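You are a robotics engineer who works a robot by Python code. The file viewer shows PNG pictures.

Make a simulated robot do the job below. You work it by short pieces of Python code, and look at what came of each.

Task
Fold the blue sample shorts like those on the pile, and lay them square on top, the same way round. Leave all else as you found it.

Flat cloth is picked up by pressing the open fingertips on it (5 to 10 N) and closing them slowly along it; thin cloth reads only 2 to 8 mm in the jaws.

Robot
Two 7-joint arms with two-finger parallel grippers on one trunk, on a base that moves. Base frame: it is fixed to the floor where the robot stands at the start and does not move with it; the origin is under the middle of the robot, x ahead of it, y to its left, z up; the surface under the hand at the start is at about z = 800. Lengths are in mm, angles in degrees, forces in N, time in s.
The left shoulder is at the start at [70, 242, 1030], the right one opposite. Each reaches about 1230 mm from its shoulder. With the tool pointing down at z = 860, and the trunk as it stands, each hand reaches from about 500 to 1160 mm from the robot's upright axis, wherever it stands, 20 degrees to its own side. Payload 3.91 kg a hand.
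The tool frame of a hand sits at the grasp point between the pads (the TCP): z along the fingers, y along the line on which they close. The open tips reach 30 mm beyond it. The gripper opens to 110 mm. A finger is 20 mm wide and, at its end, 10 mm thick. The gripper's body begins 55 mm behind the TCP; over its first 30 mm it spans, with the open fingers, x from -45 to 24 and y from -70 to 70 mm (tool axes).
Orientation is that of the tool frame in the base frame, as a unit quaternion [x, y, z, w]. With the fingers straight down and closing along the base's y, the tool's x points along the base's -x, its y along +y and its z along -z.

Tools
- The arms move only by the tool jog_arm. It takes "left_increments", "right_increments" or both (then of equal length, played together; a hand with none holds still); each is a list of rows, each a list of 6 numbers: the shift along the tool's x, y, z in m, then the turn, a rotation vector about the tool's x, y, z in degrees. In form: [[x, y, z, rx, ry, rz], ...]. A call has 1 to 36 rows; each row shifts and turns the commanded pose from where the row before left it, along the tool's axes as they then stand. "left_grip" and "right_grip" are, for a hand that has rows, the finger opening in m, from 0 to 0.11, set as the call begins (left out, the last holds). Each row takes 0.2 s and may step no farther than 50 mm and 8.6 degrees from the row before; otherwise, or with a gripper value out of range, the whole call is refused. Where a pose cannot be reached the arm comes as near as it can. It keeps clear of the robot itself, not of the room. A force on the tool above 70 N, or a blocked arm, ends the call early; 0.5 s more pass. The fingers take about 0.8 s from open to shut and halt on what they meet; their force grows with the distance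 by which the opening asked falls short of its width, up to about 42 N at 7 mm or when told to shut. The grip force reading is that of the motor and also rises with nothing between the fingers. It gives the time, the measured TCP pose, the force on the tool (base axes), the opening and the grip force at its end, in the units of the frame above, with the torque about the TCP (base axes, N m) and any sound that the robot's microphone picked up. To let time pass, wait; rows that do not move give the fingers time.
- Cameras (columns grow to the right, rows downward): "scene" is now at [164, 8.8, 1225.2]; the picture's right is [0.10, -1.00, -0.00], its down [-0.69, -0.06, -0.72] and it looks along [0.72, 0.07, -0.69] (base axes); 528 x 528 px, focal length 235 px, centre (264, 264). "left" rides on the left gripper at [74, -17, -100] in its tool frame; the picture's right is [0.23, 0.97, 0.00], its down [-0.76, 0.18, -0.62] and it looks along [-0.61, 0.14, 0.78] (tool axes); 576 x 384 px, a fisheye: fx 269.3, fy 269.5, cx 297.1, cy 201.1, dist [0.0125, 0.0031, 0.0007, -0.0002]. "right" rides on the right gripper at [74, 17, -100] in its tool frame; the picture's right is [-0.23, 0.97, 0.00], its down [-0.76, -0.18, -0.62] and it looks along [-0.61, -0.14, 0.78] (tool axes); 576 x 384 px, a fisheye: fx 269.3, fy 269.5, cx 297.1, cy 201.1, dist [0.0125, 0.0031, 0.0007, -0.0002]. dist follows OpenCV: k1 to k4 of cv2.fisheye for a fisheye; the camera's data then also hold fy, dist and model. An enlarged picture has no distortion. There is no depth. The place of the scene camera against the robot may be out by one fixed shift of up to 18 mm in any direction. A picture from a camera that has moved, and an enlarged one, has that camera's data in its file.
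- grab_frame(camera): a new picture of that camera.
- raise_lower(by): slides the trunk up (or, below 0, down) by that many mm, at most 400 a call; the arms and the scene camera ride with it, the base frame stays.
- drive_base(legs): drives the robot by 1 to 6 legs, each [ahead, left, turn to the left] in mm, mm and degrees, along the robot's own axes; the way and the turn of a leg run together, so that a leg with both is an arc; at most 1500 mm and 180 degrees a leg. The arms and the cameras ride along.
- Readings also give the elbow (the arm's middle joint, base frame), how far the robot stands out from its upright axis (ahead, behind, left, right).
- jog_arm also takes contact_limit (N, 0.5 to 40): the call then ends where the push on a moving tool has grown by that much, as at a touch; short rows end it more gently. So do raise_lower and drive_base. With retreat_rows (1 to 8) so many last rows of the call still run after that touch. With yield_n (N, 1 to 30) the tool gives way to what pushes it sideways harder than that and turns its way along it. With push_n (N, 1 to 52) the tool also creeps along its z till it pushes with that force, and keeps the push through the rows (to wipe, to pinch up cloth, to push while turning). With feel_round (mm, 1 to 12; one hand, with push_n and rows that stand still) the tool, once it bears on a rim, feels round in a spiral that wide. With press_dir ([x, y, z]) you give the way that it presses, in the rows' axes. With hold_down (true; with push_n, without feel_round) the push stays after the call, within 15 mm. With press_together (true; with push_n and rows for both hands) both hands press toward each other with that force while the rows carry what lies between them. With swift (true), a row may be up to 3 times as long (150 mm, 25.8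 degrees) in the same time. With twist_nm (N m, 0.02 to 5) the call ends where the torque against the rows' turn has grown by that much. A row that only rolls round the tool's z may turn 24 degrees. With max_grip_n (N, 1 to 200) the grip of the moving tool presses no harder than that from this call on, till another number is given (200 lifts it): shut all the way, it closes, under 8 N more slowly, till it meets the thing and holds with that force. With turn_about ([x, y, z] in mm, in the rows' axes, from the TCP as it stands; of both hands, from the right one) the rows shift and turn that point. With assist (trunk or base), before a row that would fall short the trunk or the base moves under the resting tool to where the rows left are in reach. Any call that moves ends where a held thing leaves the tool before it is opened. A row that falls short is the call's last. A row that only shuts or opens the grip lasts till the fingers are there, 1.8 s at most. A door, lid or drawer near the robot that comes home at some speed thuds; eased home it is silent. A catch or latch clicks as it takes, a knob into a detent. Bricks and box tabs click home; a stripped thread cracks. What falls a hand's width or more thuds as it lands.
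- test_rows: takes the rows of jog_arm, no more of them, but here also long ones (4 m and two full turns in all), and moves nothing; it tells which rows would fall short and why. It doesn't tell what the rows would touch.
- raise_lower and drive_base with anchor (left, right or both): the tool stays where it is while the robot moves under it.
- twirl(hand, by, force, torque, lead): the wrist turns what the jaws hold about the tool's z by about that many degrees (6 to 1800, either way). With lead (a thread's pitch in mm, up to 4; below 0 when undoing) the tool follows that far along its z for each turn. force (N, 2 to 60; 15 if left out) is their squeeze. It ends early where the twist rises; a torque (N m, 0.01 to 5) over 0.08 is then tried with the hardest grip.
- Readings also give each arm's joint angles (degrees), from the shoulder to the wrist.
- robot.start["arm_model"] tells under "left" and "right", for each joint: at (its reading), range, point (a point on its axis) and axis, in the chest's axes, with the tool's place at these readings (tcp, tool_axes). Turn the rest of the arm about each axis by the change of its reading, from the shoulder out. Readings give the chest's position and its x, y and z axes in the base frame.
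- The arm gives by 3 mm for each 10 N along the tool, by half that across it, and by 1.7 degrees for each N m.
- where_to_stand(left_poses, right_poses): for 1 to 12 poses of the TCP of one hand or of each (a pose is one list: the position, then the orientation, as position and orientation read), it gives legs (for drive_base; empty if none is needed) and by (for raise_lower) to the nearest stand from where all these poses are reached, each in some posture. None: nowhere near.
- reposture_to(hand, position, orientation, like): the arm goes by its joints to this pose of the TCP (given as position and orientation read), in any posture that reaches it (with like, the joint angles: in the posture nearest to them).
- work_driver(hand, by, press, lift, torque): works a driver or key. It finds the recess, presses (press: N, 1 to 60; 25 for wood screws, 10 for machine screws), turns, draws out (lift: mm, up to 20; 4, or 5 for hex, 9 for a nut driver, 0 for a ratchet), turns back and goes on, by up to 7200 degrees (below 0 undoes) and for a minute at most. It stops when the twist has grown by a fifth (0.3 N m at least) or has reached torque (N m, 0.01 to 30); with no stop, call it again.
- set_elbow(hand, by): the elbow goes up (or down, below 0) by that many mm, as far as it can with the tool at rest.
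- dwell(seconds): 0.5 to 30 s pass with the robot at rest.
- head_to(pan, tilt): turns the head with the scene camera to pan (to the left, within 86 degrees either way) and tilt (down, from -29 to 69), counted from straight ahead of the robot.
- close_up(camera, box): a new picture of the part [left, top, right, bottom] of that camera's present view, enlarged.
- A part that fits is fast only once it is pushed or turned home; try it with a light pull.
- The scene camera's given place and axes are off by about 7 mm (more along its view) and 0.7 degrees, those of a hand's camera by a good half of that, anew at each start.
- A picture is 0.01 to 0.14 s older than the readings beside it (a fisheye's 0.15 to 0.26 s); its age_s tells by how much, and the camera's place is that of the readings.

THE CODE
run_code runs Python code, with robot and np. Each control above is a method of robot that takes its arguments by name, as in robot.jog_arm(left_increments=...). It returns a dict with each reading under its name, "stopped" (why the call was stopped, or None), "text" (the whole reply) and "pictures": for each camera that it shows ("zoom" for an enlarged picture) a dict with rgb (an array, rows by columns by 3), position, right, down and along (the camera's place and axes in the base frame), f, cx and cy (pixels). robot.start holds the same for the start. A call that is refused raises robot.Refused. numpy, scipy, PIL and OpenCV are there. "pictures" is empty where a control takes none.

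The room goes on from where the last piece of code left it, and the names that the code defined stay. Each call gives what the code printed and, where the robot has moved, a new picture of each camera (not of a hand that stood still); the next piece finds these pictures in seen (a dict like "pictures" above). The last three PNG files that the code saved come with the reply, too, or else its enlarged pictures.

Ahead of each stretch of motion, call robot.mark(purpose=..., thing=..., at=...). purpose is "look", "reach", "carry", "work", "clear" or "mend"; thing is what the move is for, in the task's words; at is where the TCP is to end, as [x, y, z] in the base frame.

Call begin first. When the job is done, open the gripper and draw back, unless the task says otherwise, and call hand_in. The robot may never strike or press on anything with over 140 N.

Request:
begin()

```text
The code runs in /workdir/runs/start0.
time: 0.0
left_position: [876.8, 285.7, 948.9]
left_orientation: [0.0, 1.0, 0.001, 0.0]
left_force: [-0.3, 0.5, -0.1]
left_wrist_torque: [-0.01, -0.02, -0.07]
left_width: 109.8
left_finger_force: 0.1
left_joint angles: [75.0, 38.8, -53.3, 87.2, 75.2, -115.6, 41.1]
left_elbow: [501.8, 557.5, 938.7]
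right_position: [754.3, -360.9, 994.9]
right_orientation: [0.0, 1.0, 0.0, -0.001]
right_force: [0.4, -0.2, 0.0]
right_wrist_torque: [0.02, -0.04, -0.01]
right_width: 110.2
right_finger_force: 0.0
right_joint angles: [77.8, 54.3, -55.3, 103.7, -91.8, 115.3, -133.2]
right_elbow: [409.9, -665.0, 976.8]
trunk travel left (down, up): [-475.0, 465.0]
robot x, y, heading: [-1.5, -0.9, 0.2]
stands out: [944.0, 270.0, 657.0, 762.0]
chest position: [10.0, -1.4, 1028.5]
chest axes: [[0.9999, 0.0, -0.0103], [0.0, 1.0, 0.0008], [0.0103, -0.0008, 0.9999]]
head pan, tilt: [5.5, 43.2]
at 0 s; pictures: scene, right, left
```

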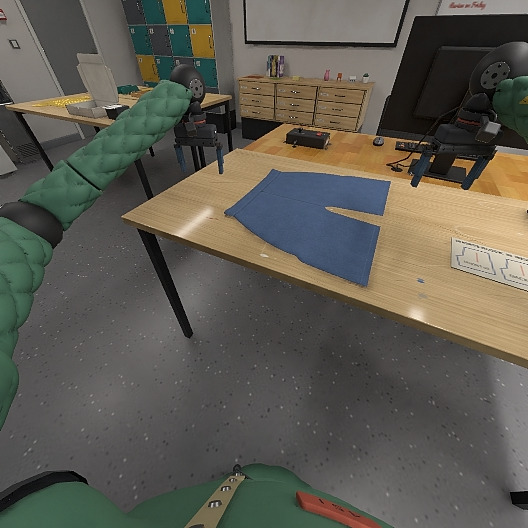

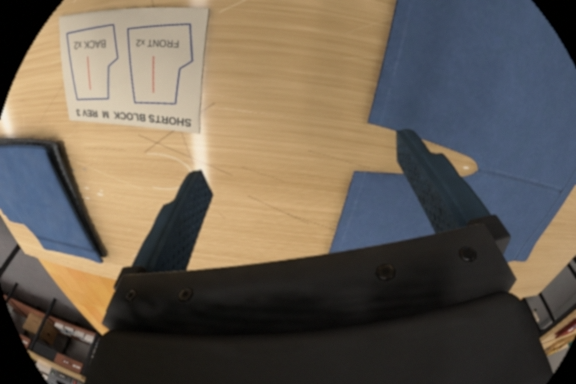

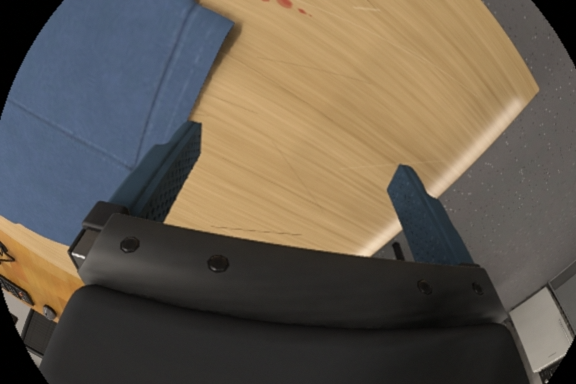

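```python
import os, json
from PIL import Image
print(robot.start.keys())
for k,v in robot.start['pictures'].items():
    print(k,{a:(b if a!='rgb' else b.shape) for a,b in v.items()})
print(robot.start['arm_model'])
r=robot.close_up(camera='scene',box=[200,140,420,310])
print(r['text'])
r=robot.close_up(camera='right',box=[0,100,160,280])
r=robot.close_up(camera='right',box=[40,0,240,150])
```

```text
dict_keys(['stopped', 'text', 'time', 'left_position', 'left_orientation', 'left_force', 'left_wrist_torque', 'left_width', 'left_finger_force', 'left_joint angles', 'left_elbow', 'right_position', 'right_orientation', 'right_force', 'right_wrist_torque', 'right_width', 'right_finger_force', 'right_joint angles', 'right_elbow', 'trunk travel left (down, up)', 'robot x, y, heading', 'stands out', 'chest position', 'chest axes', 'head pan, tilt', 'pictures', 'arm_model'])
scene {'position': array([ 164. ,    8.8, 1225.2]), 'right': array([ 0.0952, -0.9955, -0.0018]), 'down': array([-0.6885, -0.0646, -0.7223]), 'along': array([ 0.7189,  0.07  , -0.6915]), 'f': 235.4, 'cx': 264.0, 'cy': 264.0, 'age_s': 0.042, 'rgb': (528, 528, 3)}
right {'position': array([ 680.2, -343.8, 1096.6]), 'right': array([ 2.262e-01,  9.741e-01, -6.000e-04]), 'down': array([ 0.7624, -0.1766,  0.6225]), 'along': array([ 0.6063, -0.1413, -0.7826]), 'f': 269.3, 'cx': 297.1, 'cy': 201.1, 'fy': 269.5, 'dist': array([ 0.0125,  0.0031,  0.0007, -0.0002]), 'model': 'fisheye', 'age_s': 0.192, 'rgb': (384, 576, 3)}
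left {'position': array([ 803.3,  267.9, 1049.1]), 'right': array([-0.2268,  0.9739,  0.0019]), 'down': array([0.7631, 0.1764, 0.6217]), 'along': array([ 0.6052,  0.1424, -0.7833]), 'f': 269.3, 'cx': 297.1, 'cy': 201.1, 'fy': 269.5, 'dist': array([ 0.0125,  0.0031,  0.0007, -0.0002]), 'model': 'fisheye', 'age_s': 0.251, 'rgb': (384, 576, 3)}
{'left': {'at': [75.0, 38.78, -53.27, 87.16, 75.2, -115.55, 41.11], 'range': [[-66.0, 170.0], [-23.0, 147.0], [-147.0, 147.0], [2.0, 144.0], [-164.0, 164.0], [-115.0, 115.0], [-172.0, 172.0]], 'point': [[59.4, 156.7, 1.2], [59.4, 243.3, 1.2], [181.9, 344.9, -30.4], [491.3, 558.7, -87.1], [625.4, 488.4, -24.2], [853.4, 287.2, 126.7], [854.5, 287.2, 71.7]], 'axis': [[0.0, -1.0, 0.0008], [0.2489, 0.0008, 0.9685], [-0.7551, -0.6261, 0.1945], [0.1633, -0.4669, -0.8691], [-0.6716, 0.5927, -0.4445], [-0.657, -0.7538, -0.0123], [-0.0192, 0.0004, 0.9998]], 'slides': [False, False, False, False, False, False, False], 'tcp': [857.0, 287.1, -63.2], 'tool_axes': [[-0.9998, -0.0005, -0.0192], [-0.0005, 1.0, -0.0004], [0.0192, -0.0004, -0.9998]]}, 'right': {'at': [77.76, 54.27, -55.26, 103.74, -91.84, 115.32, -133.24], 'range': [[-66.0, 170.0], [-23.0, 147.0], [-147.0, 147.0], [2.0, 144.0], [-164.0, 164.0], [-115.0, 115.0], [-172.0, 172.0]], 'point': [[59.4, -155.1, 1.5], [59.4, -241.7, 1.6], [152.2, -373.4, -17.5], [397.2, -662.9, -46.2], [522.1, -582.7, 23.4], [729.4, -358.8, 172.4], [730.4, -358.9, 117.4]], 'axis': [[0.0, -1.0, 0.0008], [-0.2019, -0.0008, -0.9794], [0.5719, -0.8119, -0.1173], [-0.2871, -0.332, 0.8985], [0.6105, 0.6593, 0.4388], [-0.7285, 0.6849, -0.0154], [0.0197, -0.0016, -0.9998]], 'slides': [False, False, False, False, False, False, False], 'tcp': [733.1, -359.1, -17.6], 'tool_axes': [[-0.9998, -0.0002, -0.0197], [-0.0002, 1.0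, -0.0016], [0.0197, -0.0016, -0.9998]]}}
2.40 times; it has an f, cx and cy of its own
at 0 s; pictures: 002_zoom.png, 003_zoom.png, 004_zoom.png
```

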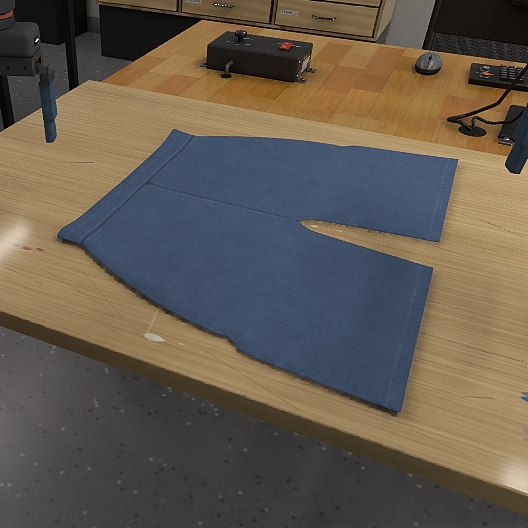

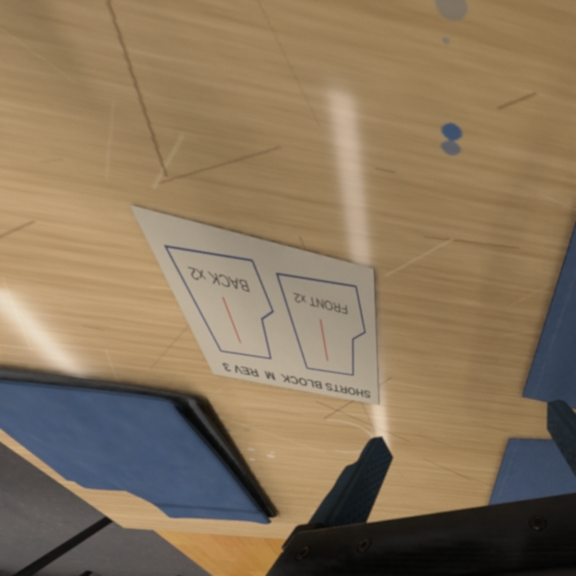

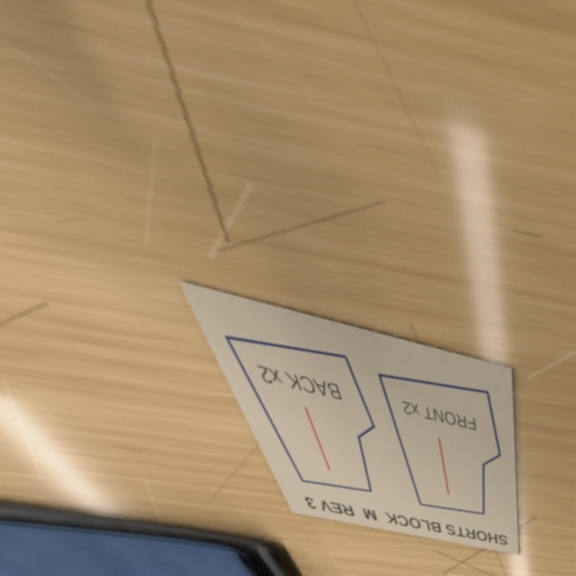

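```python
S0=robot.start['pictures']
Z0=robot.close_up(camera='scene',box=[215,155,405,300])['pictures']['zoom']
robot.mark(purpose='look',thing='pile of folded shorts',at=[754,-361,995])
r=robot.head_to(pan=-28,tilt=36)
print(r['text'])
```

```text
time: 1.4
left_position: [876.9, 285.8, 948.5]
left_orientation: [0.0, 1.0, 0.001, 0.0]
left_force: [0.0, -0.6, 0.5]
left_wrist_torque: [0.02, -0.01, 0.03]
left_width: 109.8
left_finger_force: 0.0
left_joint angles: [75.0, 38.8, -53.3, 87.1, 75.2, -115.6, 41.1]
left_elbow: [501.8, 557.5, 938.7]
right_position: [754.4, -360.8, 995.1]
right_orientation: [0.0, 1.0, 0.0, -0.001]
right_force: [1.2, -0.3, 0.3]
right_wrist_torque: [-0.01, -0.01, 0.01]
right_width: 110.2
right_finger_force: 0.1
right_joint angles: [77.8, 54.2, -55.3, 103.7, -91.8, 115.4, -133.2]
right_elbow: [409.5, -662.0, 975.9]
trunk travel left (down, up): [-475.0, 465.0]
robot x, y, heading: [-1.5, -0.9, 0.2]
stands out: [945.0, 270.0, 657.0, 762.0]
chest position: [10.0, -1.4, 1028.5]
chest axes: [[0.9999, 0.0, -0.0103], [0.0, 1.0, 0.0008], [0.0103, -0.0008, 0.9999]]
head pan, tilt: [-28.0, 36.0]
at 1 s; pictures: scene, 005_zoom.png
```

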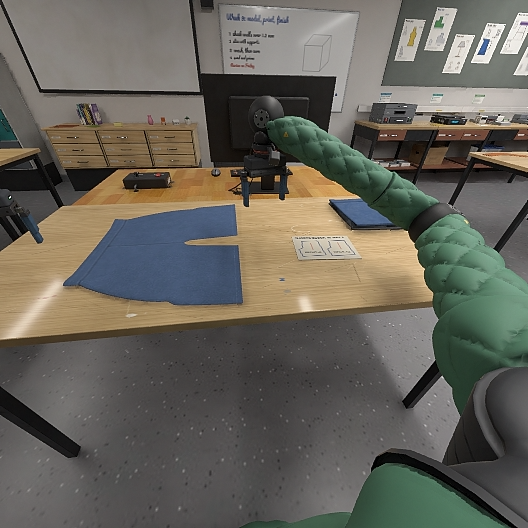

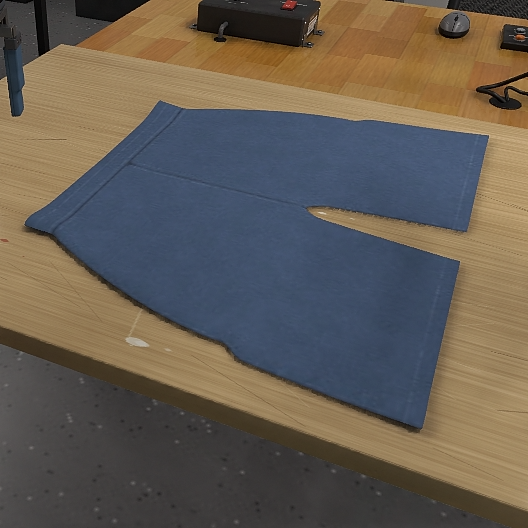

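```python
import cv2
S1=seen['scene']
Z1=robot.close_up(camera='scene',box=[320,170,410,260])['pictures']['zoom']
def proj(c,P):
    P=np.asarray(P,float); d=P-c['position']
    x=d@c['right'];y=d@c['down'];z=d@c['along']
    if c.get('model')=='fisheye':
        r=np.hypot(x,y);th=np.arctan2(r,z);k=c['dist']
        td=th*(1+k[0]*th**2+k[1]*th**4+k[2]*th**6+k[3]*th**8)
        s=td/np.maximum(r,1e-9)
        return np.stack([c['cx']+c['f']*x*s,c['cy']+c['fy']*y*s],-1)
    z=np.where(z>1e-6,z,np.nan)
    return np.stack([c['cx']+c['f']*x/z,c['cy']+c.get('fy',c['f'])*y/z],-1)
def ray(c,u,v):
    x=(u-c['cx'])/c['f'];y=(v-c['cy'])/c.get('fy',c['f'])
    if c.get('model')=='fisheye':
        td=np.hypot(x,y);th=td;k=c['dist']
        for i in range(20): th=td/(1+k[0]*th**2+k[1]*th**4+k[2]*th**6+k[3]*th**8)
        s=np.sin(th)/max(td,1e-9)
        d=x*s*c['right']+y*s*c['down']+np.cos(th)*c['along']
    else: d=x*c['right']+y*c['down']+c['along']
    return d/np.linalg.norm(d)
def hit(c,u,v,z=800):
    d=ray(c,u,v);return c['position']+d*(z-c['position'][2])/d[2]
def ortho(c,x0,x1,y0,y1,z=800,s=1.0,grid=100):
    xs=np.arange(x1,x0,-1/s);ys=np.arange(y1,y0,-1/s)
    X,Y=np.meshgrid(xs,ys,indexing='ij')
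    uv=proj(c,np.stack([X,Y,np.full_like(X,z)],-1)).astype(np.float32)
    uv=np.nan_to_num(uv,nan=-1)
    im=cv2.remap(np.ascontiguousarray(c['rgb']),uv[...,0],uv[...,1],cv2.INTER_CUBIC)
    if grid:
        for x in np.arange(np.ceil(x0/grid)*grid,x1,grid):
            r=int(round((x1-x)*s));
            ov=im.copy();cv2.line(ov,(0,r),(im.shape[1],r),(255,255,255),1);im=cv2.addWeighted(ov,.3,im,.7,0);cv2.putText(im,str(int(x)),(2,r-2),0,.4,(255,255,0),1)
        for y in np.arange(np.ceil(y0/grid)*grid,y1,grid):
            cc=int(round((y1-y)*s));
            ov=im.copy();cv2.line(ov,(cc,0),(cc,im.shape[0]),(255,255,255),1);im=cv2.addWeighted(ov,.3,im,.7,0);cv2.putText(im,str(int(y)),(cc+2,12),0,.4,(255,255,0),1)
    return im
def save(im,n): Image.fromarray(im).save(n)
save(ortho(S1,300,1300,-1100,500,800,0.7),'o1.png')
save(Z1['rgb'],'z1.png')
save(ortho(S0['right'],300,1300,-1100,500,800,0.7),'o2.png')
```

```text
at 1 s; pictures: o1.png, z1.png, o2.png
```

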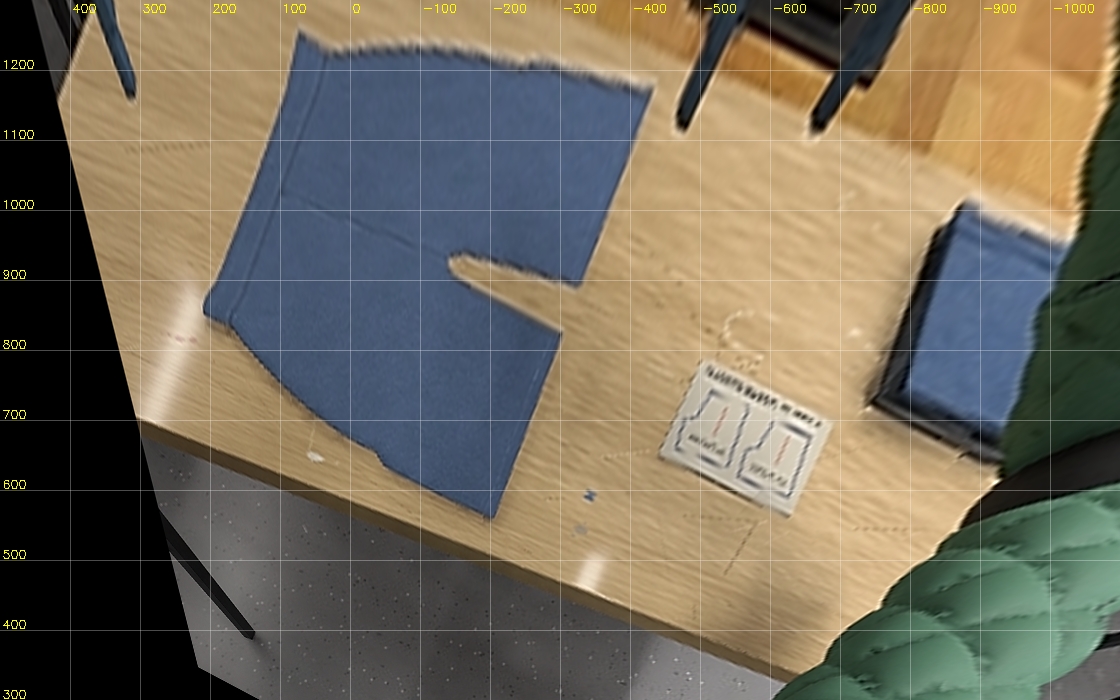

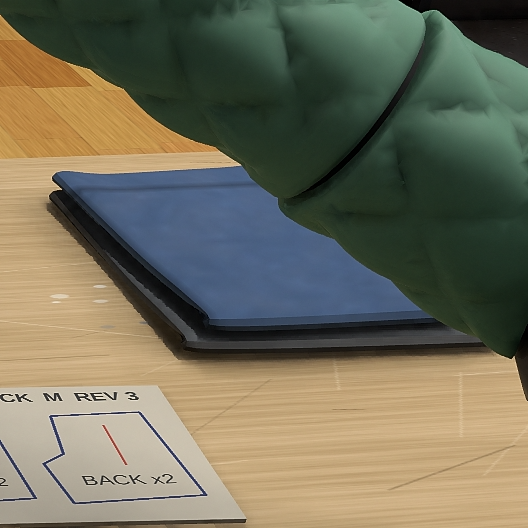

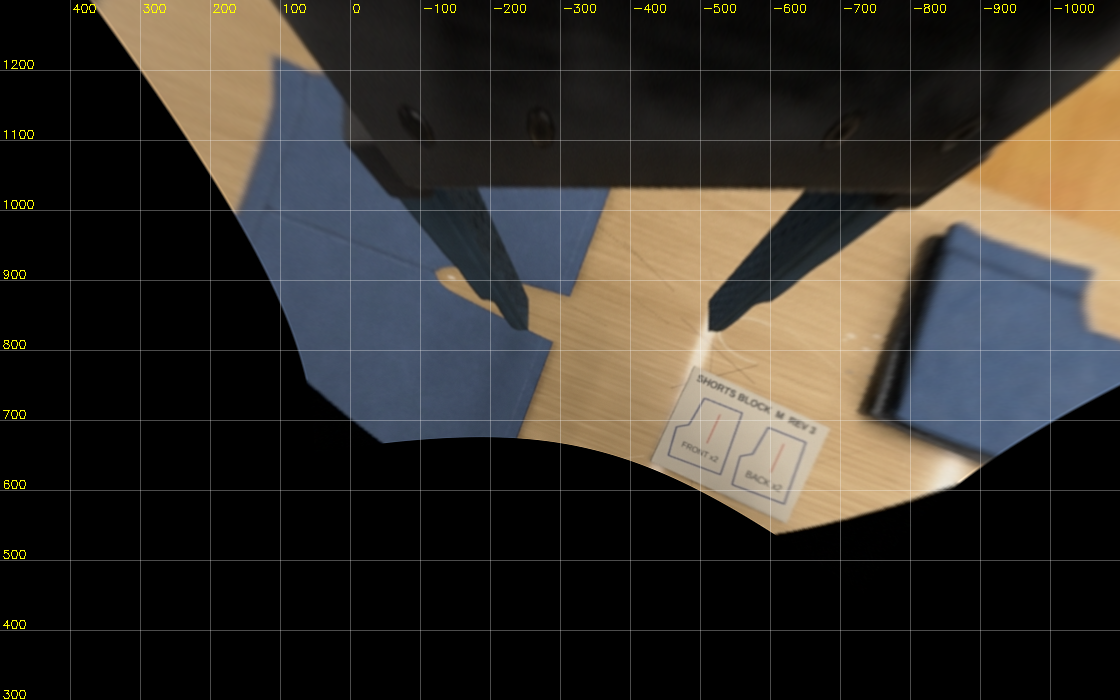

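```python
a=robot.close_up(camera='scene',box=[324,190,368,234])['pictures']['zoom']
b=robot.close_up(camera='right',box=[0,125,120,275])['pictures']['zoom']
c=robot.close_up(camera='right',box=[30,130,110,210])['pictures']['zoom']
```

```text
at 1 s; pictures: 009_zoom.png, 010_zoom.png, 011_zoom.png
```

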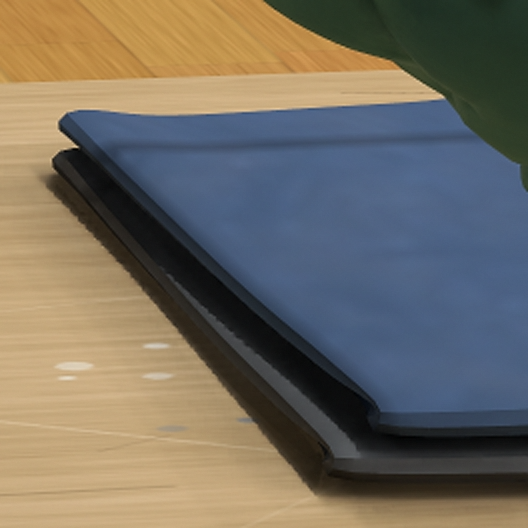

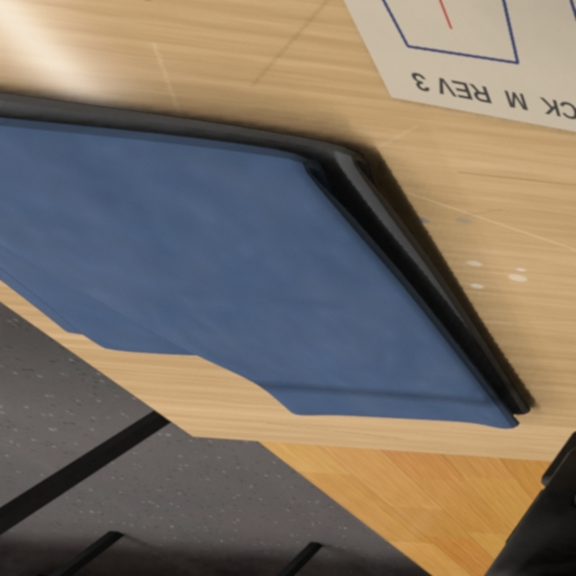

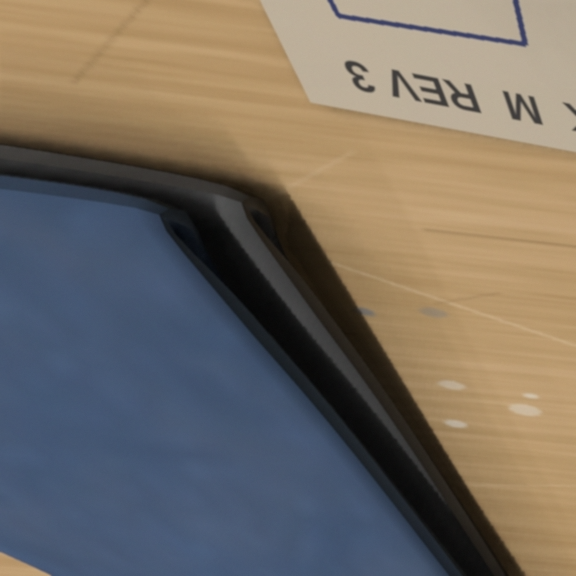

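```python
robot.mark(purpose='look',thing='pile of folded shorts',at=[754,-361,1275])
r=robot.raise_lower(by=280)
print(r['text'])
S2=robot.grab_frame(camera='scene')['pictures']['scene']
R2=robot.grab_frame(camera='right')['pictures']['right']
L2=robot.grab_frame(camera='left')['pictures']['left']
```

```text
time: 5.5
left_position: [878.3, 285.6, 1226.1]
left_orientation: [0.0, 1.0, 0.001, -0.001]
left_force: [0.8, 0.1, 0.0]
left_wrist_torque: [0.02, 0.01, -0.01]
left_width: 109.8
left_finger_force: 0.1
left_joint angles: [74.8, 38.9, -53.2, 87.6, 75.3, -115.6, 41.4]
left_elbow: [500.5, 558.1, 1216.9]
right_position: [754.9, -360.5, 1274.4]
right_orientation: [0.0, 1.0, 0.0, -0.001]
right_force: [0.1, 0.3, 0.3]
right_wrist_torque: [0.0, -0.01, -0.02]
right_width: 110.2
right_finger_force: 0.1
right_joint angles: [77.7, 54.4, -55.2, 104.0, -91.7, 115.3, -133.1]
right_elbow: [404.7, -665.2, 1259.8]
trunk travel left (down, up): [-755.0, 185.0]
robot x, y, heading: [-1.5, -0.9, 0.2]
stands out: [945.0, 270.0, 658.0, 763.0]
chest position: [14.1, -1.6, 1309.0]
chest axes: [[0.9999, 0.0, -0.0106], [0.0, 1.0, 0.0008], [0.0106, -0.0008, 0.9999]]
head pan, tilt: [-28.0, 36.0]
at 6 s; pictures: scene, right, left
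```

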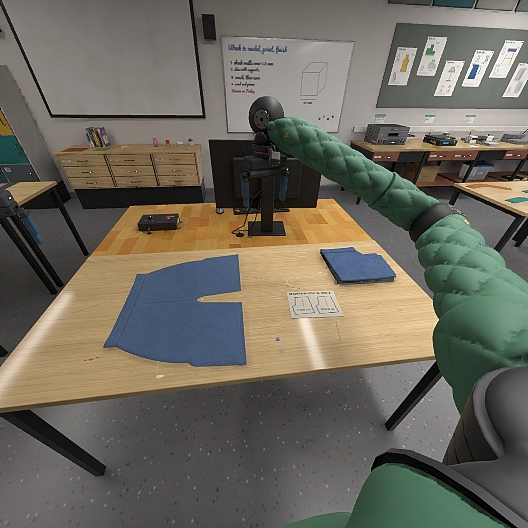

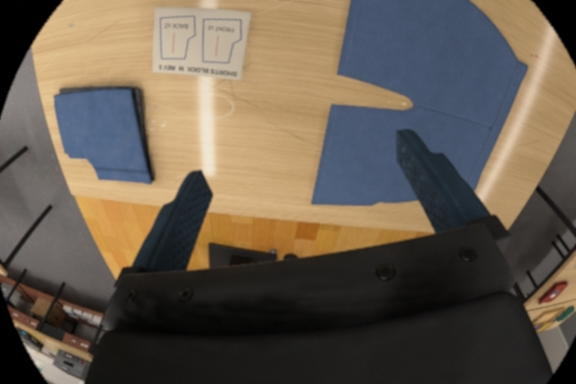

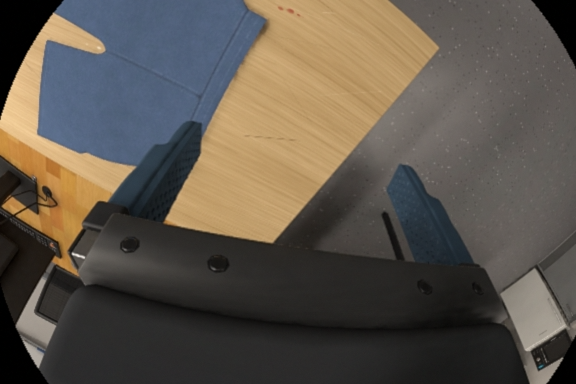

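```python
Zp=robot.close_up(camera='scene',box=[314,222,402,310])['pictures']['zoom']
Zr=robot.close_up(camera='right',box=[45,75,165,195])['pictures']['zoom']
Zs=robot.close_up(camera='scene',box=[95,230,255,390])['pictures']['zoom']
TH=np.radians(-21.0)
U=np.array([np.cos(TH),np.sin(TH),0]);V=np.array([-np.sin(TH),np.cos(TH),0]);W=np.array([0,0,1.])
def T2B(p): 
    p=np.asarray(p,float);return p[...,0:1]*U+p[...,1:2]*V+p[...,2:3]*W
def B2T(p):
    p=np.asarray(p,float);return np.stack([p@U,p@V,p@W],-1)
def orthoT(c,u0,u1,v0,v1,z=800,s=1.0,grid=50):
    c=dict(c)
    for k in ['position','right','down','along']: c[k]=B2T(c[k])
    return ortho(c,u0,u1,v0,v1,z,s,grid)
save(Zp['rgb'],'a.png');save(Zr['rgb'],'b.png')
save(np.hstack([orthoT(Zp,850,1300,-850,-380,830,1.5),orthoT(Zr,850,1300,-850,-380,830,1.5)]),'c.png')
```

```text
at 6 s; pictures: a.png, b.png, c.png
```

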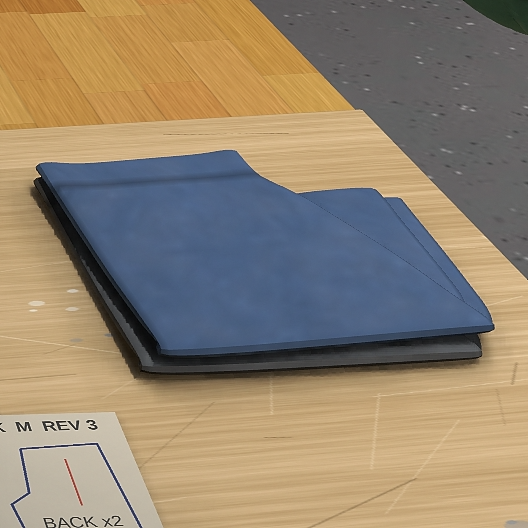

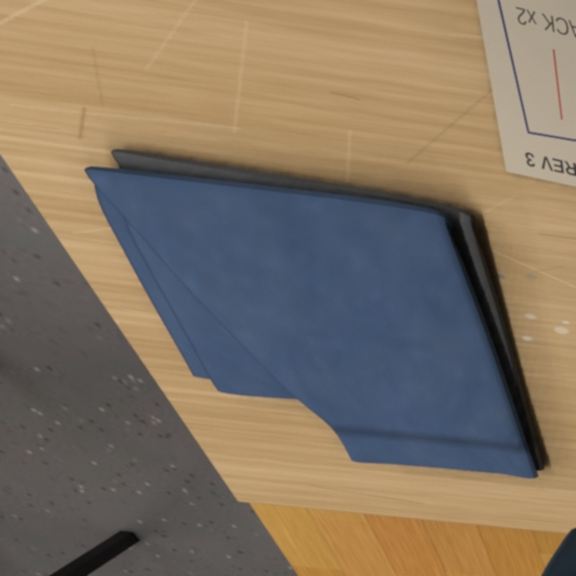

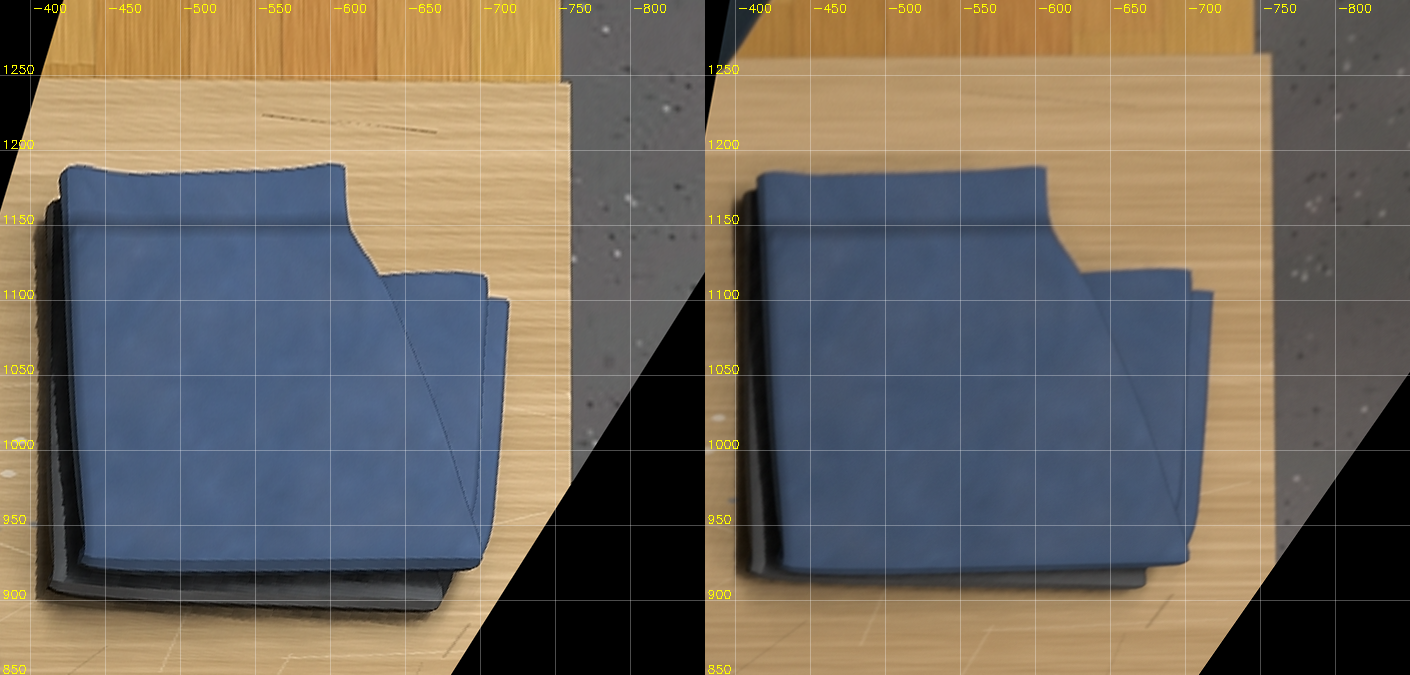

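```python
Zr2=robot.close_up(camera='right',box=[300,0,540,215])['pictures']['zoom']
save(orthoT(Zs,520,1320,-100,650,803,1.2),'a.png')
save(orthoT(R2,520,1320,-100,650,803,1.2),'b.png')
save(orthoT(L2,520,1320,-100,650,803,1.2),'c.png')
```

```text
at 6 s; pictures: a.png, b.png, c.png
```

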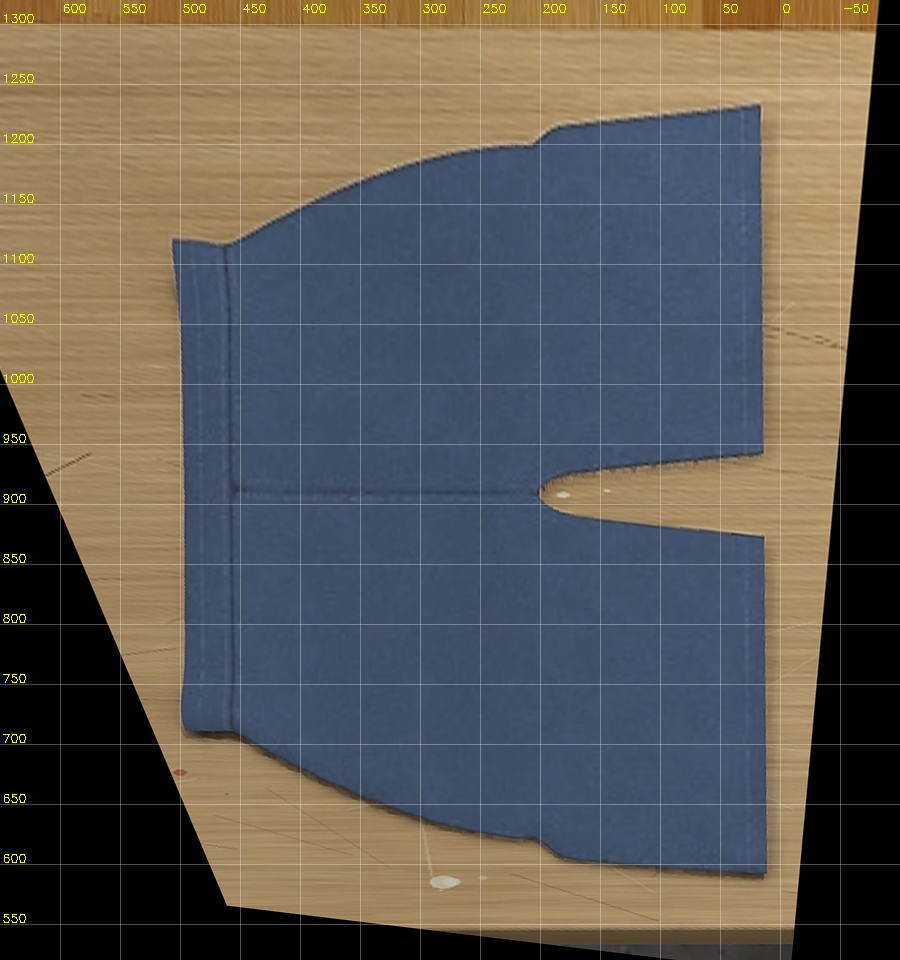

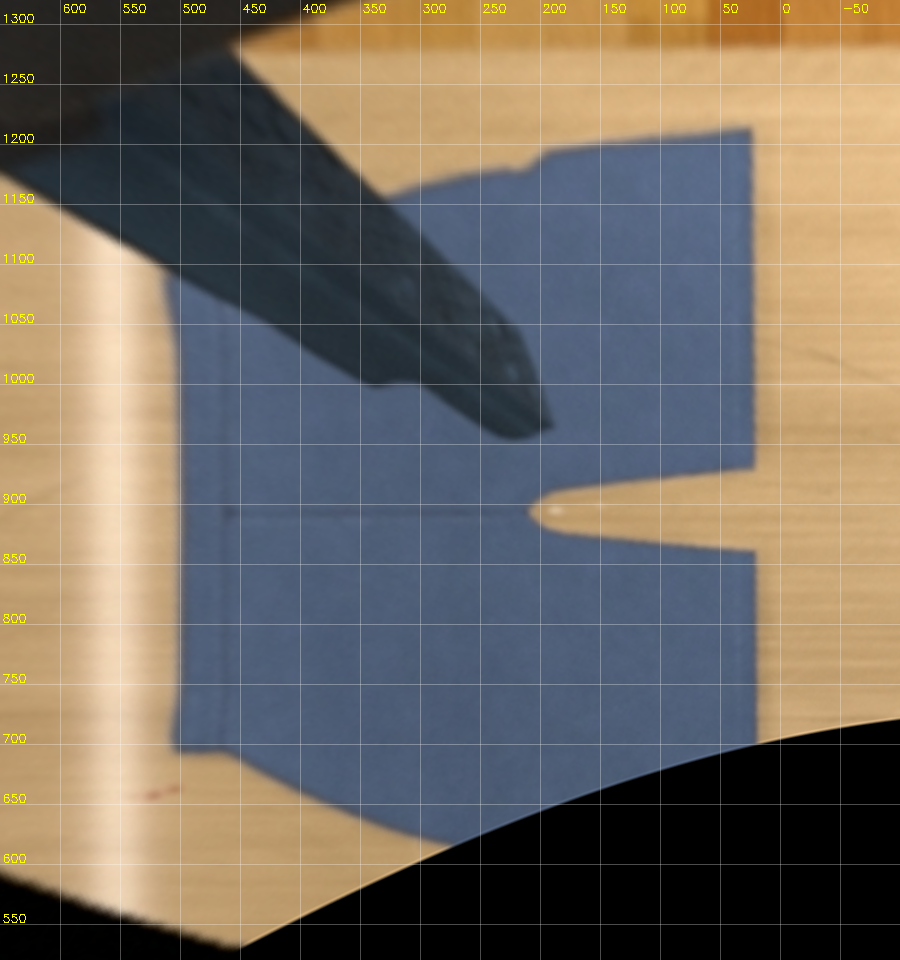

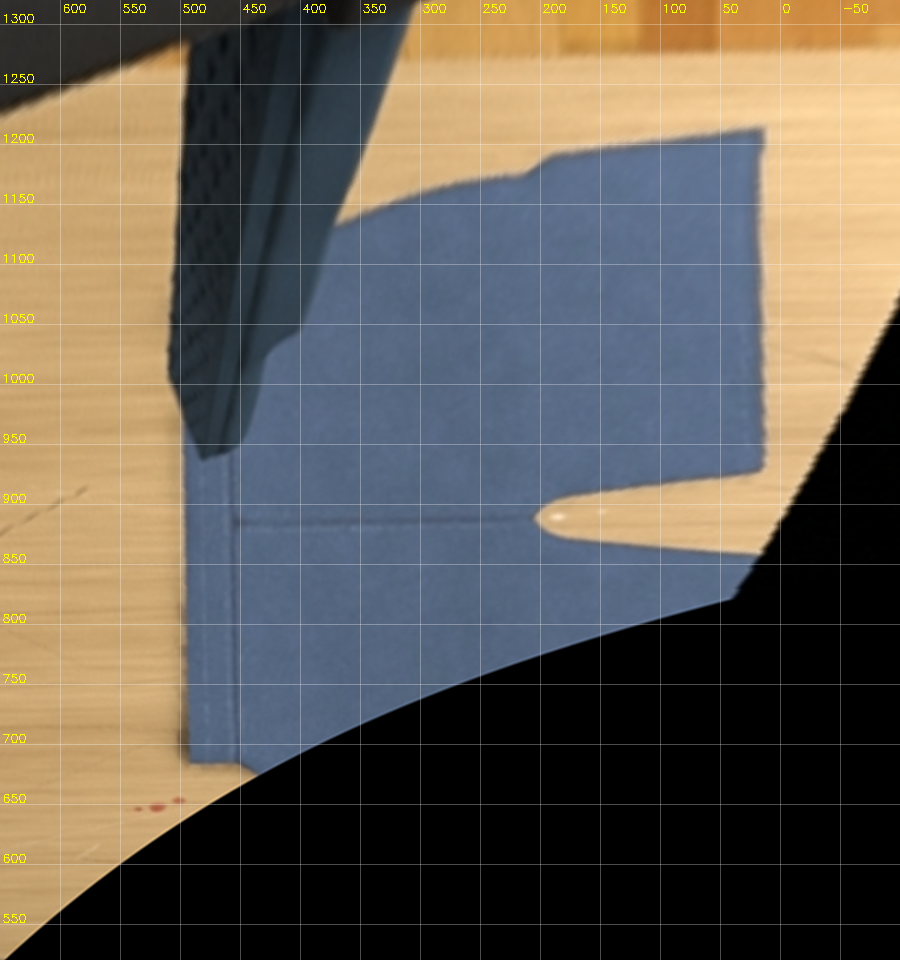

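```python
a=robot.close_up(camera='right',box=[315,55,375,115])['pictures']['zoom']
b=robot.close_up(camera='left',box=[215,0,285,70])['pictures']['zoom']
c=robot.close_up(camera='scene',box=[97,315,157,375])['pictures']['zoom']
```

```text
at 6 s; pictures: 021_zoom.png, 022_zoom.png, 023_zoom.png
```

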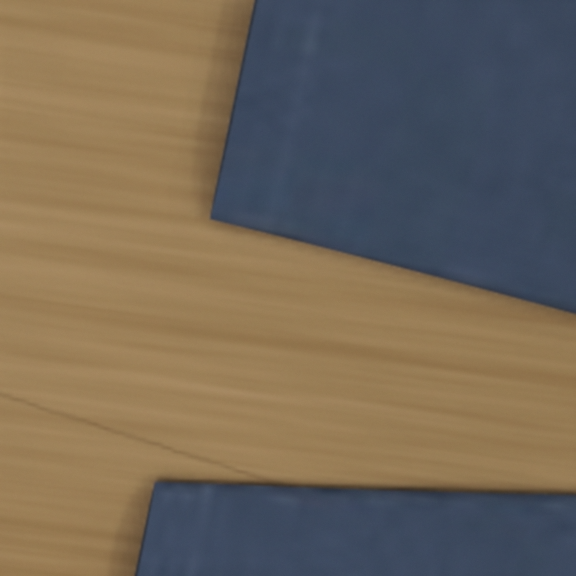

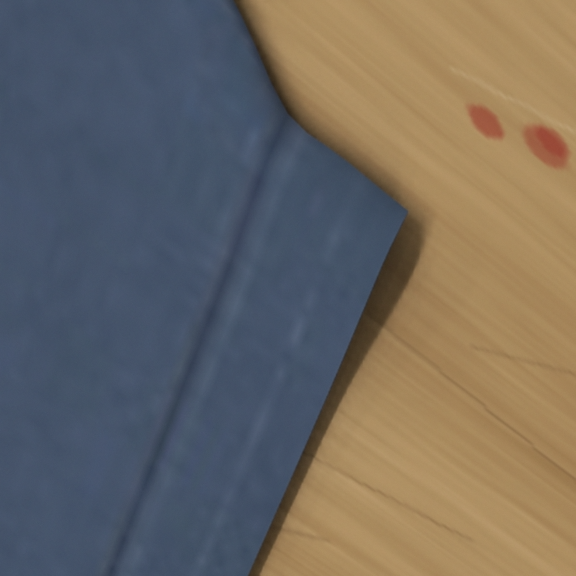

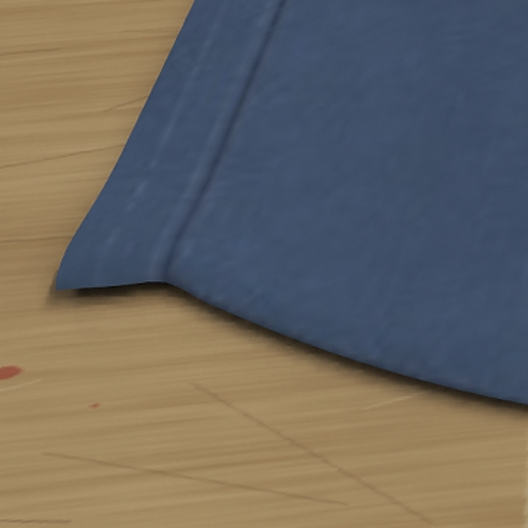

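```python
from scipy.spatial.transform import Rotation as Rot, Slerp
from scipy.optimize import least_squares
AM=robot.start['arm_model']
def fk(h,q):
    m=AM[h];R=np.eye(3);t=np.zeros(3);pts=[]
    for i in range(7):
        a=np.array(m['axis'][i]);a=a/np.linalg.norm(a);p=np.array(m['point'][i])
        pts.append(R@p+t)
        Ri=Rot.from_rotvec(a*np.radians(q[i]-m['at'][i])).as_matrix()
        t=R@(p-Ri@p)+t;R=R@Ri
    return R@np.array(m['tcp'])+t,R@np.array(m['tool_axes']).T,pts
st=r
for h in ['left','right']:
    p,R,pts=fk(h,st[h+'_joint angles'])
    C=np.array(st['chest axes']).T
    print(C@p+st['chest position'],st[h+'_position'])
def Rt(yaw=0,tilt=0,tdir=0):
    # table axes. yaw 0: x=-u,y=+v,z=down. tilt>0: fingers lean toward direction tdir (deg from +u)
    R0=np.array([[-1,0,0],[0,1,0],[0,0,-1.]]).T
    d=np.array([np.cos(np.radians(tdir)),np.sin(np.radians(tdir)),0])
    ax=np.cross([0,0,-1.],d)
    return Rot.from_rotvec(ax*np.radians(tilt)).as_matrix()@Rot.from_euler('z',yaw,degrees=True).as_matrix()@R0
MB=np.stack([U,V,W],1)
def ik(h,p,R,q0,w=0.02):
    lo=np.array(AM[h]['range'])[:,0].copy();hi=np.array(AM[h]['range'])[:,1].copy();lo[6]=-400;hi[6]=400
    q0=np.clip(q0,lo+.1,hi-.1)
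    def f(q):
        pp,RR,_=fk(h,q)
        return np.r_[pp-p,300*Rot.from_matrix(RR@R.T).as_rotvec(),w*(q-q0)*np.array([1,1,1,1,.5,.5,.2])]
    s=least_squares(f,q0,bounds=(lo,hi));return s.x,np.linalg.norm(s.fun[:6])
def chest(pT,RT,stand,zc=1309):
    Rz=Rot.from_euler('z',-stand[2],degrees=True).as_matrix()
    return Rz@(np.array(pT)-[stand[0],stand[1],0])-[15,0,zc],Rz@RT
for h,yaws,(uf,un,v) in [('left',[0,-180],(1085,710,450)),('right',[0,-180],(1200,595,70))]:
  for yaw in yaws:
    q=np.array(st[h+'_joint angles'])
    p0,R0,_=fk(h,q)
    for k in np.linspace(0,1,5):
        q,e=ik(h,p0,Rt(yaw*k),q)
    print(h,yaw)
    for tip,tilt,u0 in [([uf,v,900],-15,260),([uf,v,800],-30,260),([1000,v,1000],0,260),([800,v,1000],0,70),([un,v,900],40,70),([un,v,820],60,70)]:
        R=Rt(yaw,tilt);p=np.array(tip)-30*R[:,2]
        q,e=ik(h,*chest(p,R,(u0,260,0)),q);print('  ',tip,tilt,np.round(q),round(e,1))
```

```text
[ 867.83023644  284.74665535 1235.75161839] [878.3, 285.6, 1226.1]
[ 745.11628273 -360.52089061 1283.31869558] [754.9, -360.5, 1274.4]
left 0
   [1085, 450, 900] -15 [  60.   33.  -65.   82.   76. -105.   45.] 0.0
   [1085, 450, 800] -30 [  58.   26.  -68.   64.   79. -109.   37.] 0.0
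   [1000, 450, 1000] 0 [  60.   42.  -61.  108.   71. -103.   58.] 0.0
   [800, 450, 1000] 0 [  59.   43.  -61.  109.   72. -103.   59.] 0.0
   [710, 450, 900] 40 [ 44.  54. -73. 132.  19. -81.  76.] 0.0
   [710, 450, 820] 60 [ 36.  53. -81. 126. -17. -72.  89.] 0.0
left -180
   [1085, 450, 900] -15 [  61.   33.  -66.   82.   76. -104. -135.] 0.0
   [1085, 450, 800] -30 [  58.   26.  -68.   64.   79. -108. -143.] 0.0
   [1000, 450, 1000] 0 [  60.   43.  -62.  108.   72. -103. -122.] 0.0
   [800, 450, 1000] 0 [  60.   43.  -62.  109.   72. -103. -121.] 0.0
   [710, 450, 900] 40 [  45.   54.  -73.  132.   19.  -81. -103.] 0.0
   [710, 450, 820] 60 [ 36.  53. -81. 126. -17. -72. -90.] 0.0
right 0
   [1200, 70, 900] -15 [  68.   23.  -69.   58. -105.  102. -148.] 0.0
   [1200, 70, 800] -30 [  67.   10.  -71.   27. -105.  106. -163.] 0.0
   [1000, 70, 1000] 0 [  62.   43.  -64.  108. -107.  101. -122.] 0.0
   [800, 70, 1000] 0 [  62.   44.  -65.  109. -107.  101. -121.] 0.0
   [595, 70, 900] 40 [  98.   44. -141.  144. -164.   77.  -58.] 4.9
   [595, 70, 820] 60 [  91.   21. -147.  135. -164.   99.  -36.] 89.5
right -180
   [1200, 70, 900] -15 [  68.   23.  -69.   58. -105.  102.   32.] 0.0
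   [1200, 70, 800] -30 [  67.    9.  -70.   27. -105.  106.   17.] 0.0
   [1000, 70, 1000] 0 [  62.   43.  -64.  108. -107.  101.   58.] 0.0
   [800, 70, 1000] 0 [  62.   44.  -65.  109. -107.  101.   59.] 0.0
   [595, 70, 900] 40 [  98.   44. -141.  144. -164.   77.  122.] 4.9
   [595, 70, 820] 60 [  91.   21. -147.  135. -164.   99.  144.] 89.4
at 6 s; pictures: none, as the robot has not moved
```

```python
for zc in [1309,1200]:
 for u0 in [70,-50]:
  for v0 in [260,120]:
   for tilt in [45,60]:
    h='right';best=None
    for q0 in [[62,43,-64,108,-107,101,58],[20,30,-30,120,-150,80,100],[0,20,-20,120,-120,40,60]]:
        R=Rt(180,tilt);p=np.array([595,70,820])-30*R[:,2]
        q,e=ik(h,*chest(p,R,(u0,v0,0),zc),np.array(q0,float))
        if best is None or e<best[1]-.5: best=(q,e)
    print(zc,u0,v0,tilt,np.round(best[0]),round(best[1],1),np.round(fk(h,best[0])[2][3]))
```

```text
1309 70 260 45 [  95.   31. -147.  137. -164.   81.  134.] 44.9 [ 534. -503.   14.]
1309 70 260 60 [ -30.  -23.    8.  135. -164.   46.  -34.] 23.9 [-152.  -35. -453.]
1309 70 120 45 [  88.   18. -140.  133. -164.   88.  139.] 0.0 [ 581. -384.  -37.]
1309 70 120 60 [  89.    5. -147.  131. -164.  102.  152.] 24.6 [ 600. -273.  -30.]
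1309 -50 260 45 [  99.   32. -147.  126. -164.   67.  130.] 23.2 [ 527. -512.   48.]
1309 -50 260 60 [ -14.  -23.   12.  125. -164.   50.  -36.] 38.7 [ -26.  -38. -493.]
1309 -50 120 45 [  82.   29. -125.  122. -164.   79.  119.] 0.0 [ 539. -479.  -84.]
1309 -50 120 60 [  95.    9. -147.  122. -164.   87.  147.] 22.5 [ 597. -305.   21.]
1200 70 260 45 [ 105.   36. -147.  144. -164.   79.  131.] 22.5 [ 499. -546.   90.]
1200 70 260 60 [ -25.  -23.    8.  144. -164.   59.  -32.] 45.8 [-116.  -36. -468.]
1200 70 120 45 [  73.   35. -111.  141. -164.   99.  110.] 0.0 [ 501. -522. -142.]
1200 70 120 60 [  99.    9. -144.  141. -164.  103.  150.] 0.0 [ 594. -308.   59.]
1200 -50 260 45 [  52.   56.  -80.  134. -164.   80.   81.] 0.0 [ 329. -668. -197.]
1200 -50 260 60 [ 107.   30. -147.  134. -164.   80.  135.] 50.5 [ 525. -493.  119.]
1200 -50 120 45 [  59.   39.  -89.  130. -164.   91.   89.] 0.0 [ 447. -550. -220.]
1200 -50 120 60 [ 104.   13. -145.  130. -164.   86.  145.] 0.0 [ 581. -345.  109.]
at 6 s; pictures: none, as the robot has not moved
```

```python
def leg_to(st,u,v,hd):
    x,y,h=st['robot x, y, heading']
    tgt=T2B([u,v,0])[:2];dth=(np.degrees(TH)+hd)-h
    a=np.radians(h+dth/2);d=tgt-[x,y]
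    loc=np.array([np.cos(a)*d[0]+np.sin(a)*d[1],-np.sin(a)*d[0]+np.cos(a)*d[1]])/np.sinc(np.radians(dth/2)/np.pi)
    return [float(loc[0]),float(loc[1]),float(dth)]
def show(r):
    x,y,h=r['robot x, y, heading']
    print('t',r['time'],'stopped',r['stopped'],'base',np.round(B2T([x,y,0])[:2]),round(h-np.degrees(TH),1),'chest z',r['chest position'][2])
    for hh in ['left','right']:
        p,R=poseT(r,hh)
        print(' ',hh,'tcp',np.round(p,1),'tip',np.round(p+30*R[:,2],1),'z',np.round(R[:,2],2),'F',np.round(B2T(r[hh+'_force']),1),'w',r[hh+'_width'],'g',r[hh+'_finger_force'],'q',np.round(r[hh+'_joint angles']))
def poseT(r,h):
    return B2T(r[h+'_position']),MB.T@Rot.from_quat(r[h+'_orientation']).as_matrix()
lg=leg_to(st,260,260,0);print(lg)
robot.mark(purpose='reach',thing='blue sample shorts',at=T2B([1138,545,1226]).tolist())
st=robot.drive_base(legs=[lg]);show(st)
st=robot.head_to(pan=0,tilt=50);show(st);print(st['text'])
```

```text
[306.44856903657814, 210.08822513223933, -21.2]
t 9.7 stopped None base [257. 262.] 0.2 chest z 1309.7
  left tcp [1132.4  547.4 1228.3] tip [1132.4  547.5 1198.3] z [-0.  0. -1.] F [-0.6 -0.6  0.1] w 109.8 g 0.0 q [  75.   39.  -53.   88.   75. -116.   41.]
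  right tcp [1011.4  -99.1 1276. ] tip [1011.3  -99.1 1246. ] z [-0. -0. -1.] F [ 0.3 -0.7 -0.1] w 110.2 g 0.0 q [  78.   54.  -55.  104.  -92.  115. -133.]
t 11.1 stopped None base [257. 261.] 0.2 chest z 1309.7
  left tcp [1133.9  547.3 1226.6] tip [1133.8  547.3 1196.6] z [-0.  0. -1.] F [-0.2 -0.1 -0.5] w 109.8 g 0.1 q [  75.   39.  -53.   88.   75. -116.   41.]
  right tcp [1012.6  -99.5 1275.2] tip [1012.6  -99.5 1245.2] z [-0. -0. -1.] F [ 0.7 -0.1  0.1] w 110.2 g 0.0 q [  78.   54.  -55.  104.  -92.  115. -133.]
time: 11.1
left_position: [1254.7, 104.6, 1226.6]
left_orientation: [0.18, 0.984, 0.001, -0.001]
left_force: [-0.2, 0.0, -0.5]
left_wrist_torque: [0.03, -0.01, 0.01]
left_width: 109.8
left_finger_force: 0.1
left_joint angles: [74.9, 39.0, -53.2, 87.6, 75.3, -115.7, 41.4]
left_elbow: [998.2, 494.3, 1216.4]
right_position: [909.7, -455.8, 1275.2]
right_orientation: [0.181, 0.983, 0.0, -0.001]
right_force: [0.6, -0.3, 0.1]
right_wrist_torque: [0.01, 0.0, 0.03]
right_width: 110.2
right_finger_force: 0.0
right_joint angles: [77.7, 54.5, -55.2, 104.1, -91.6, 115.3, -133.0]
right_elbow: [475.4, -617.7, 1256.7]
trunk travel left (down, up): [-755.0, 185.0]
robot x, y, heading: [333.7, 152.0, -20.8]
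stands out: [945.0, 270.0, 659.0, 764.0]
chest position: [345.9, 143.3, 1309.7]
chest axes: [[0.9348, -0.355, -0.0104], [0.355, 0.9349, 0.0008], [0.0095, -0.0045, 0.9999]]
head pan, tilt: [0.0, 50.1]
at 11 s; pictures: scene, right, left
```

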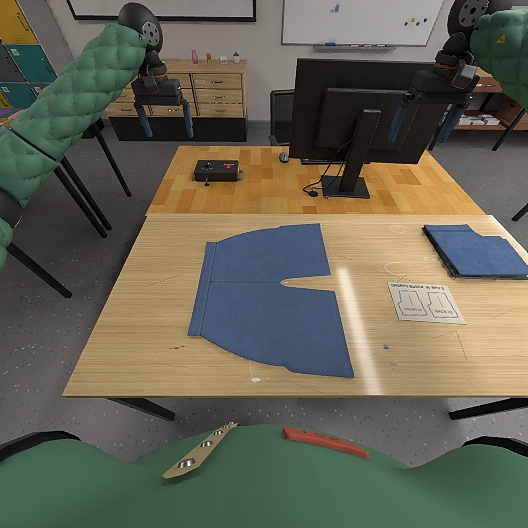

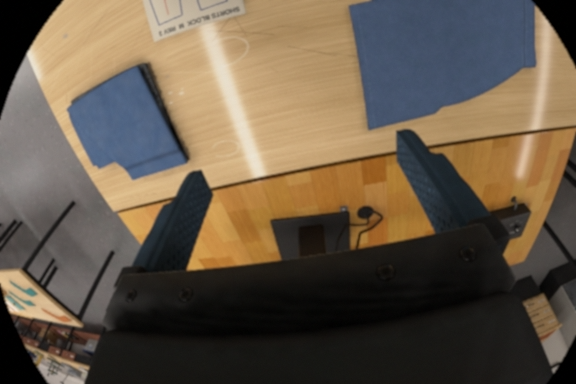

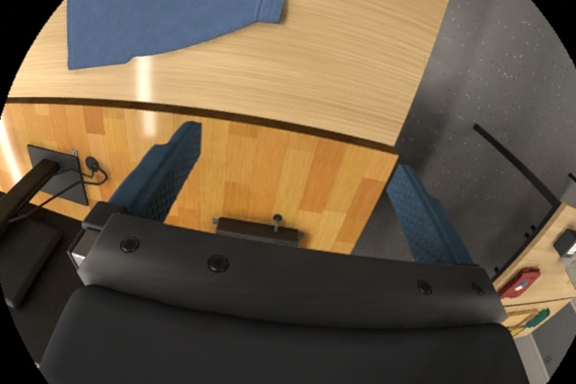

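```python
S3=seen['scene'];R3=seen['right'];L3=seen['left']
Z3=robot.close_up(camera='scene',box=[175,205,365,395])['pictures']['zoom']
for px in [(322,197),(370,198),(322,178),(345,188),(180,146),(146,215)]:
    print(px,np.round(B2T(hit(S3,*px,780))))
def tri(obs):
    A=np.zeros((3,3));b=np.zeros(3)
    for c,px in obs:
        d=ray(c,*px);M=np.eye(3)-np.outer(d,d);A+=M;b+=M@c['position']
    P=np.linalg.solve(A,b)
    return np.round(B2T(P),1),[np.round(proj(c,P)-px,1) for c,px in obs]
print('monitor top-left',tri([(S3,(297,58)),(S2,(209,140))]))
save(orthoT(Z3,520,1320,-100,650,803,1.2),'a.png')
save(np.vstack([orthoT(R3,950,1320,-100,650,803,1.2),orthoT(L3,950,1320,-100,650,803,1.2)]),'b.png')
```

```text
(322, 197) [1445.  -34.  780.]
(370, 198) [1437. -277.  780.]
(322, 178) [1624.  -61.  780.]
(345, 188) [1526. -169.  780.]
(180, 146) [2016.  823.  780.]
(146, 215) [1300.  820.  780.]
monitor top-left (array([1636.8,  131.9, 1292.4]), [array([ 0.1, -0.8]), array([0. , 0.5])])
at 11 s; pictures: a.png, b.png
```

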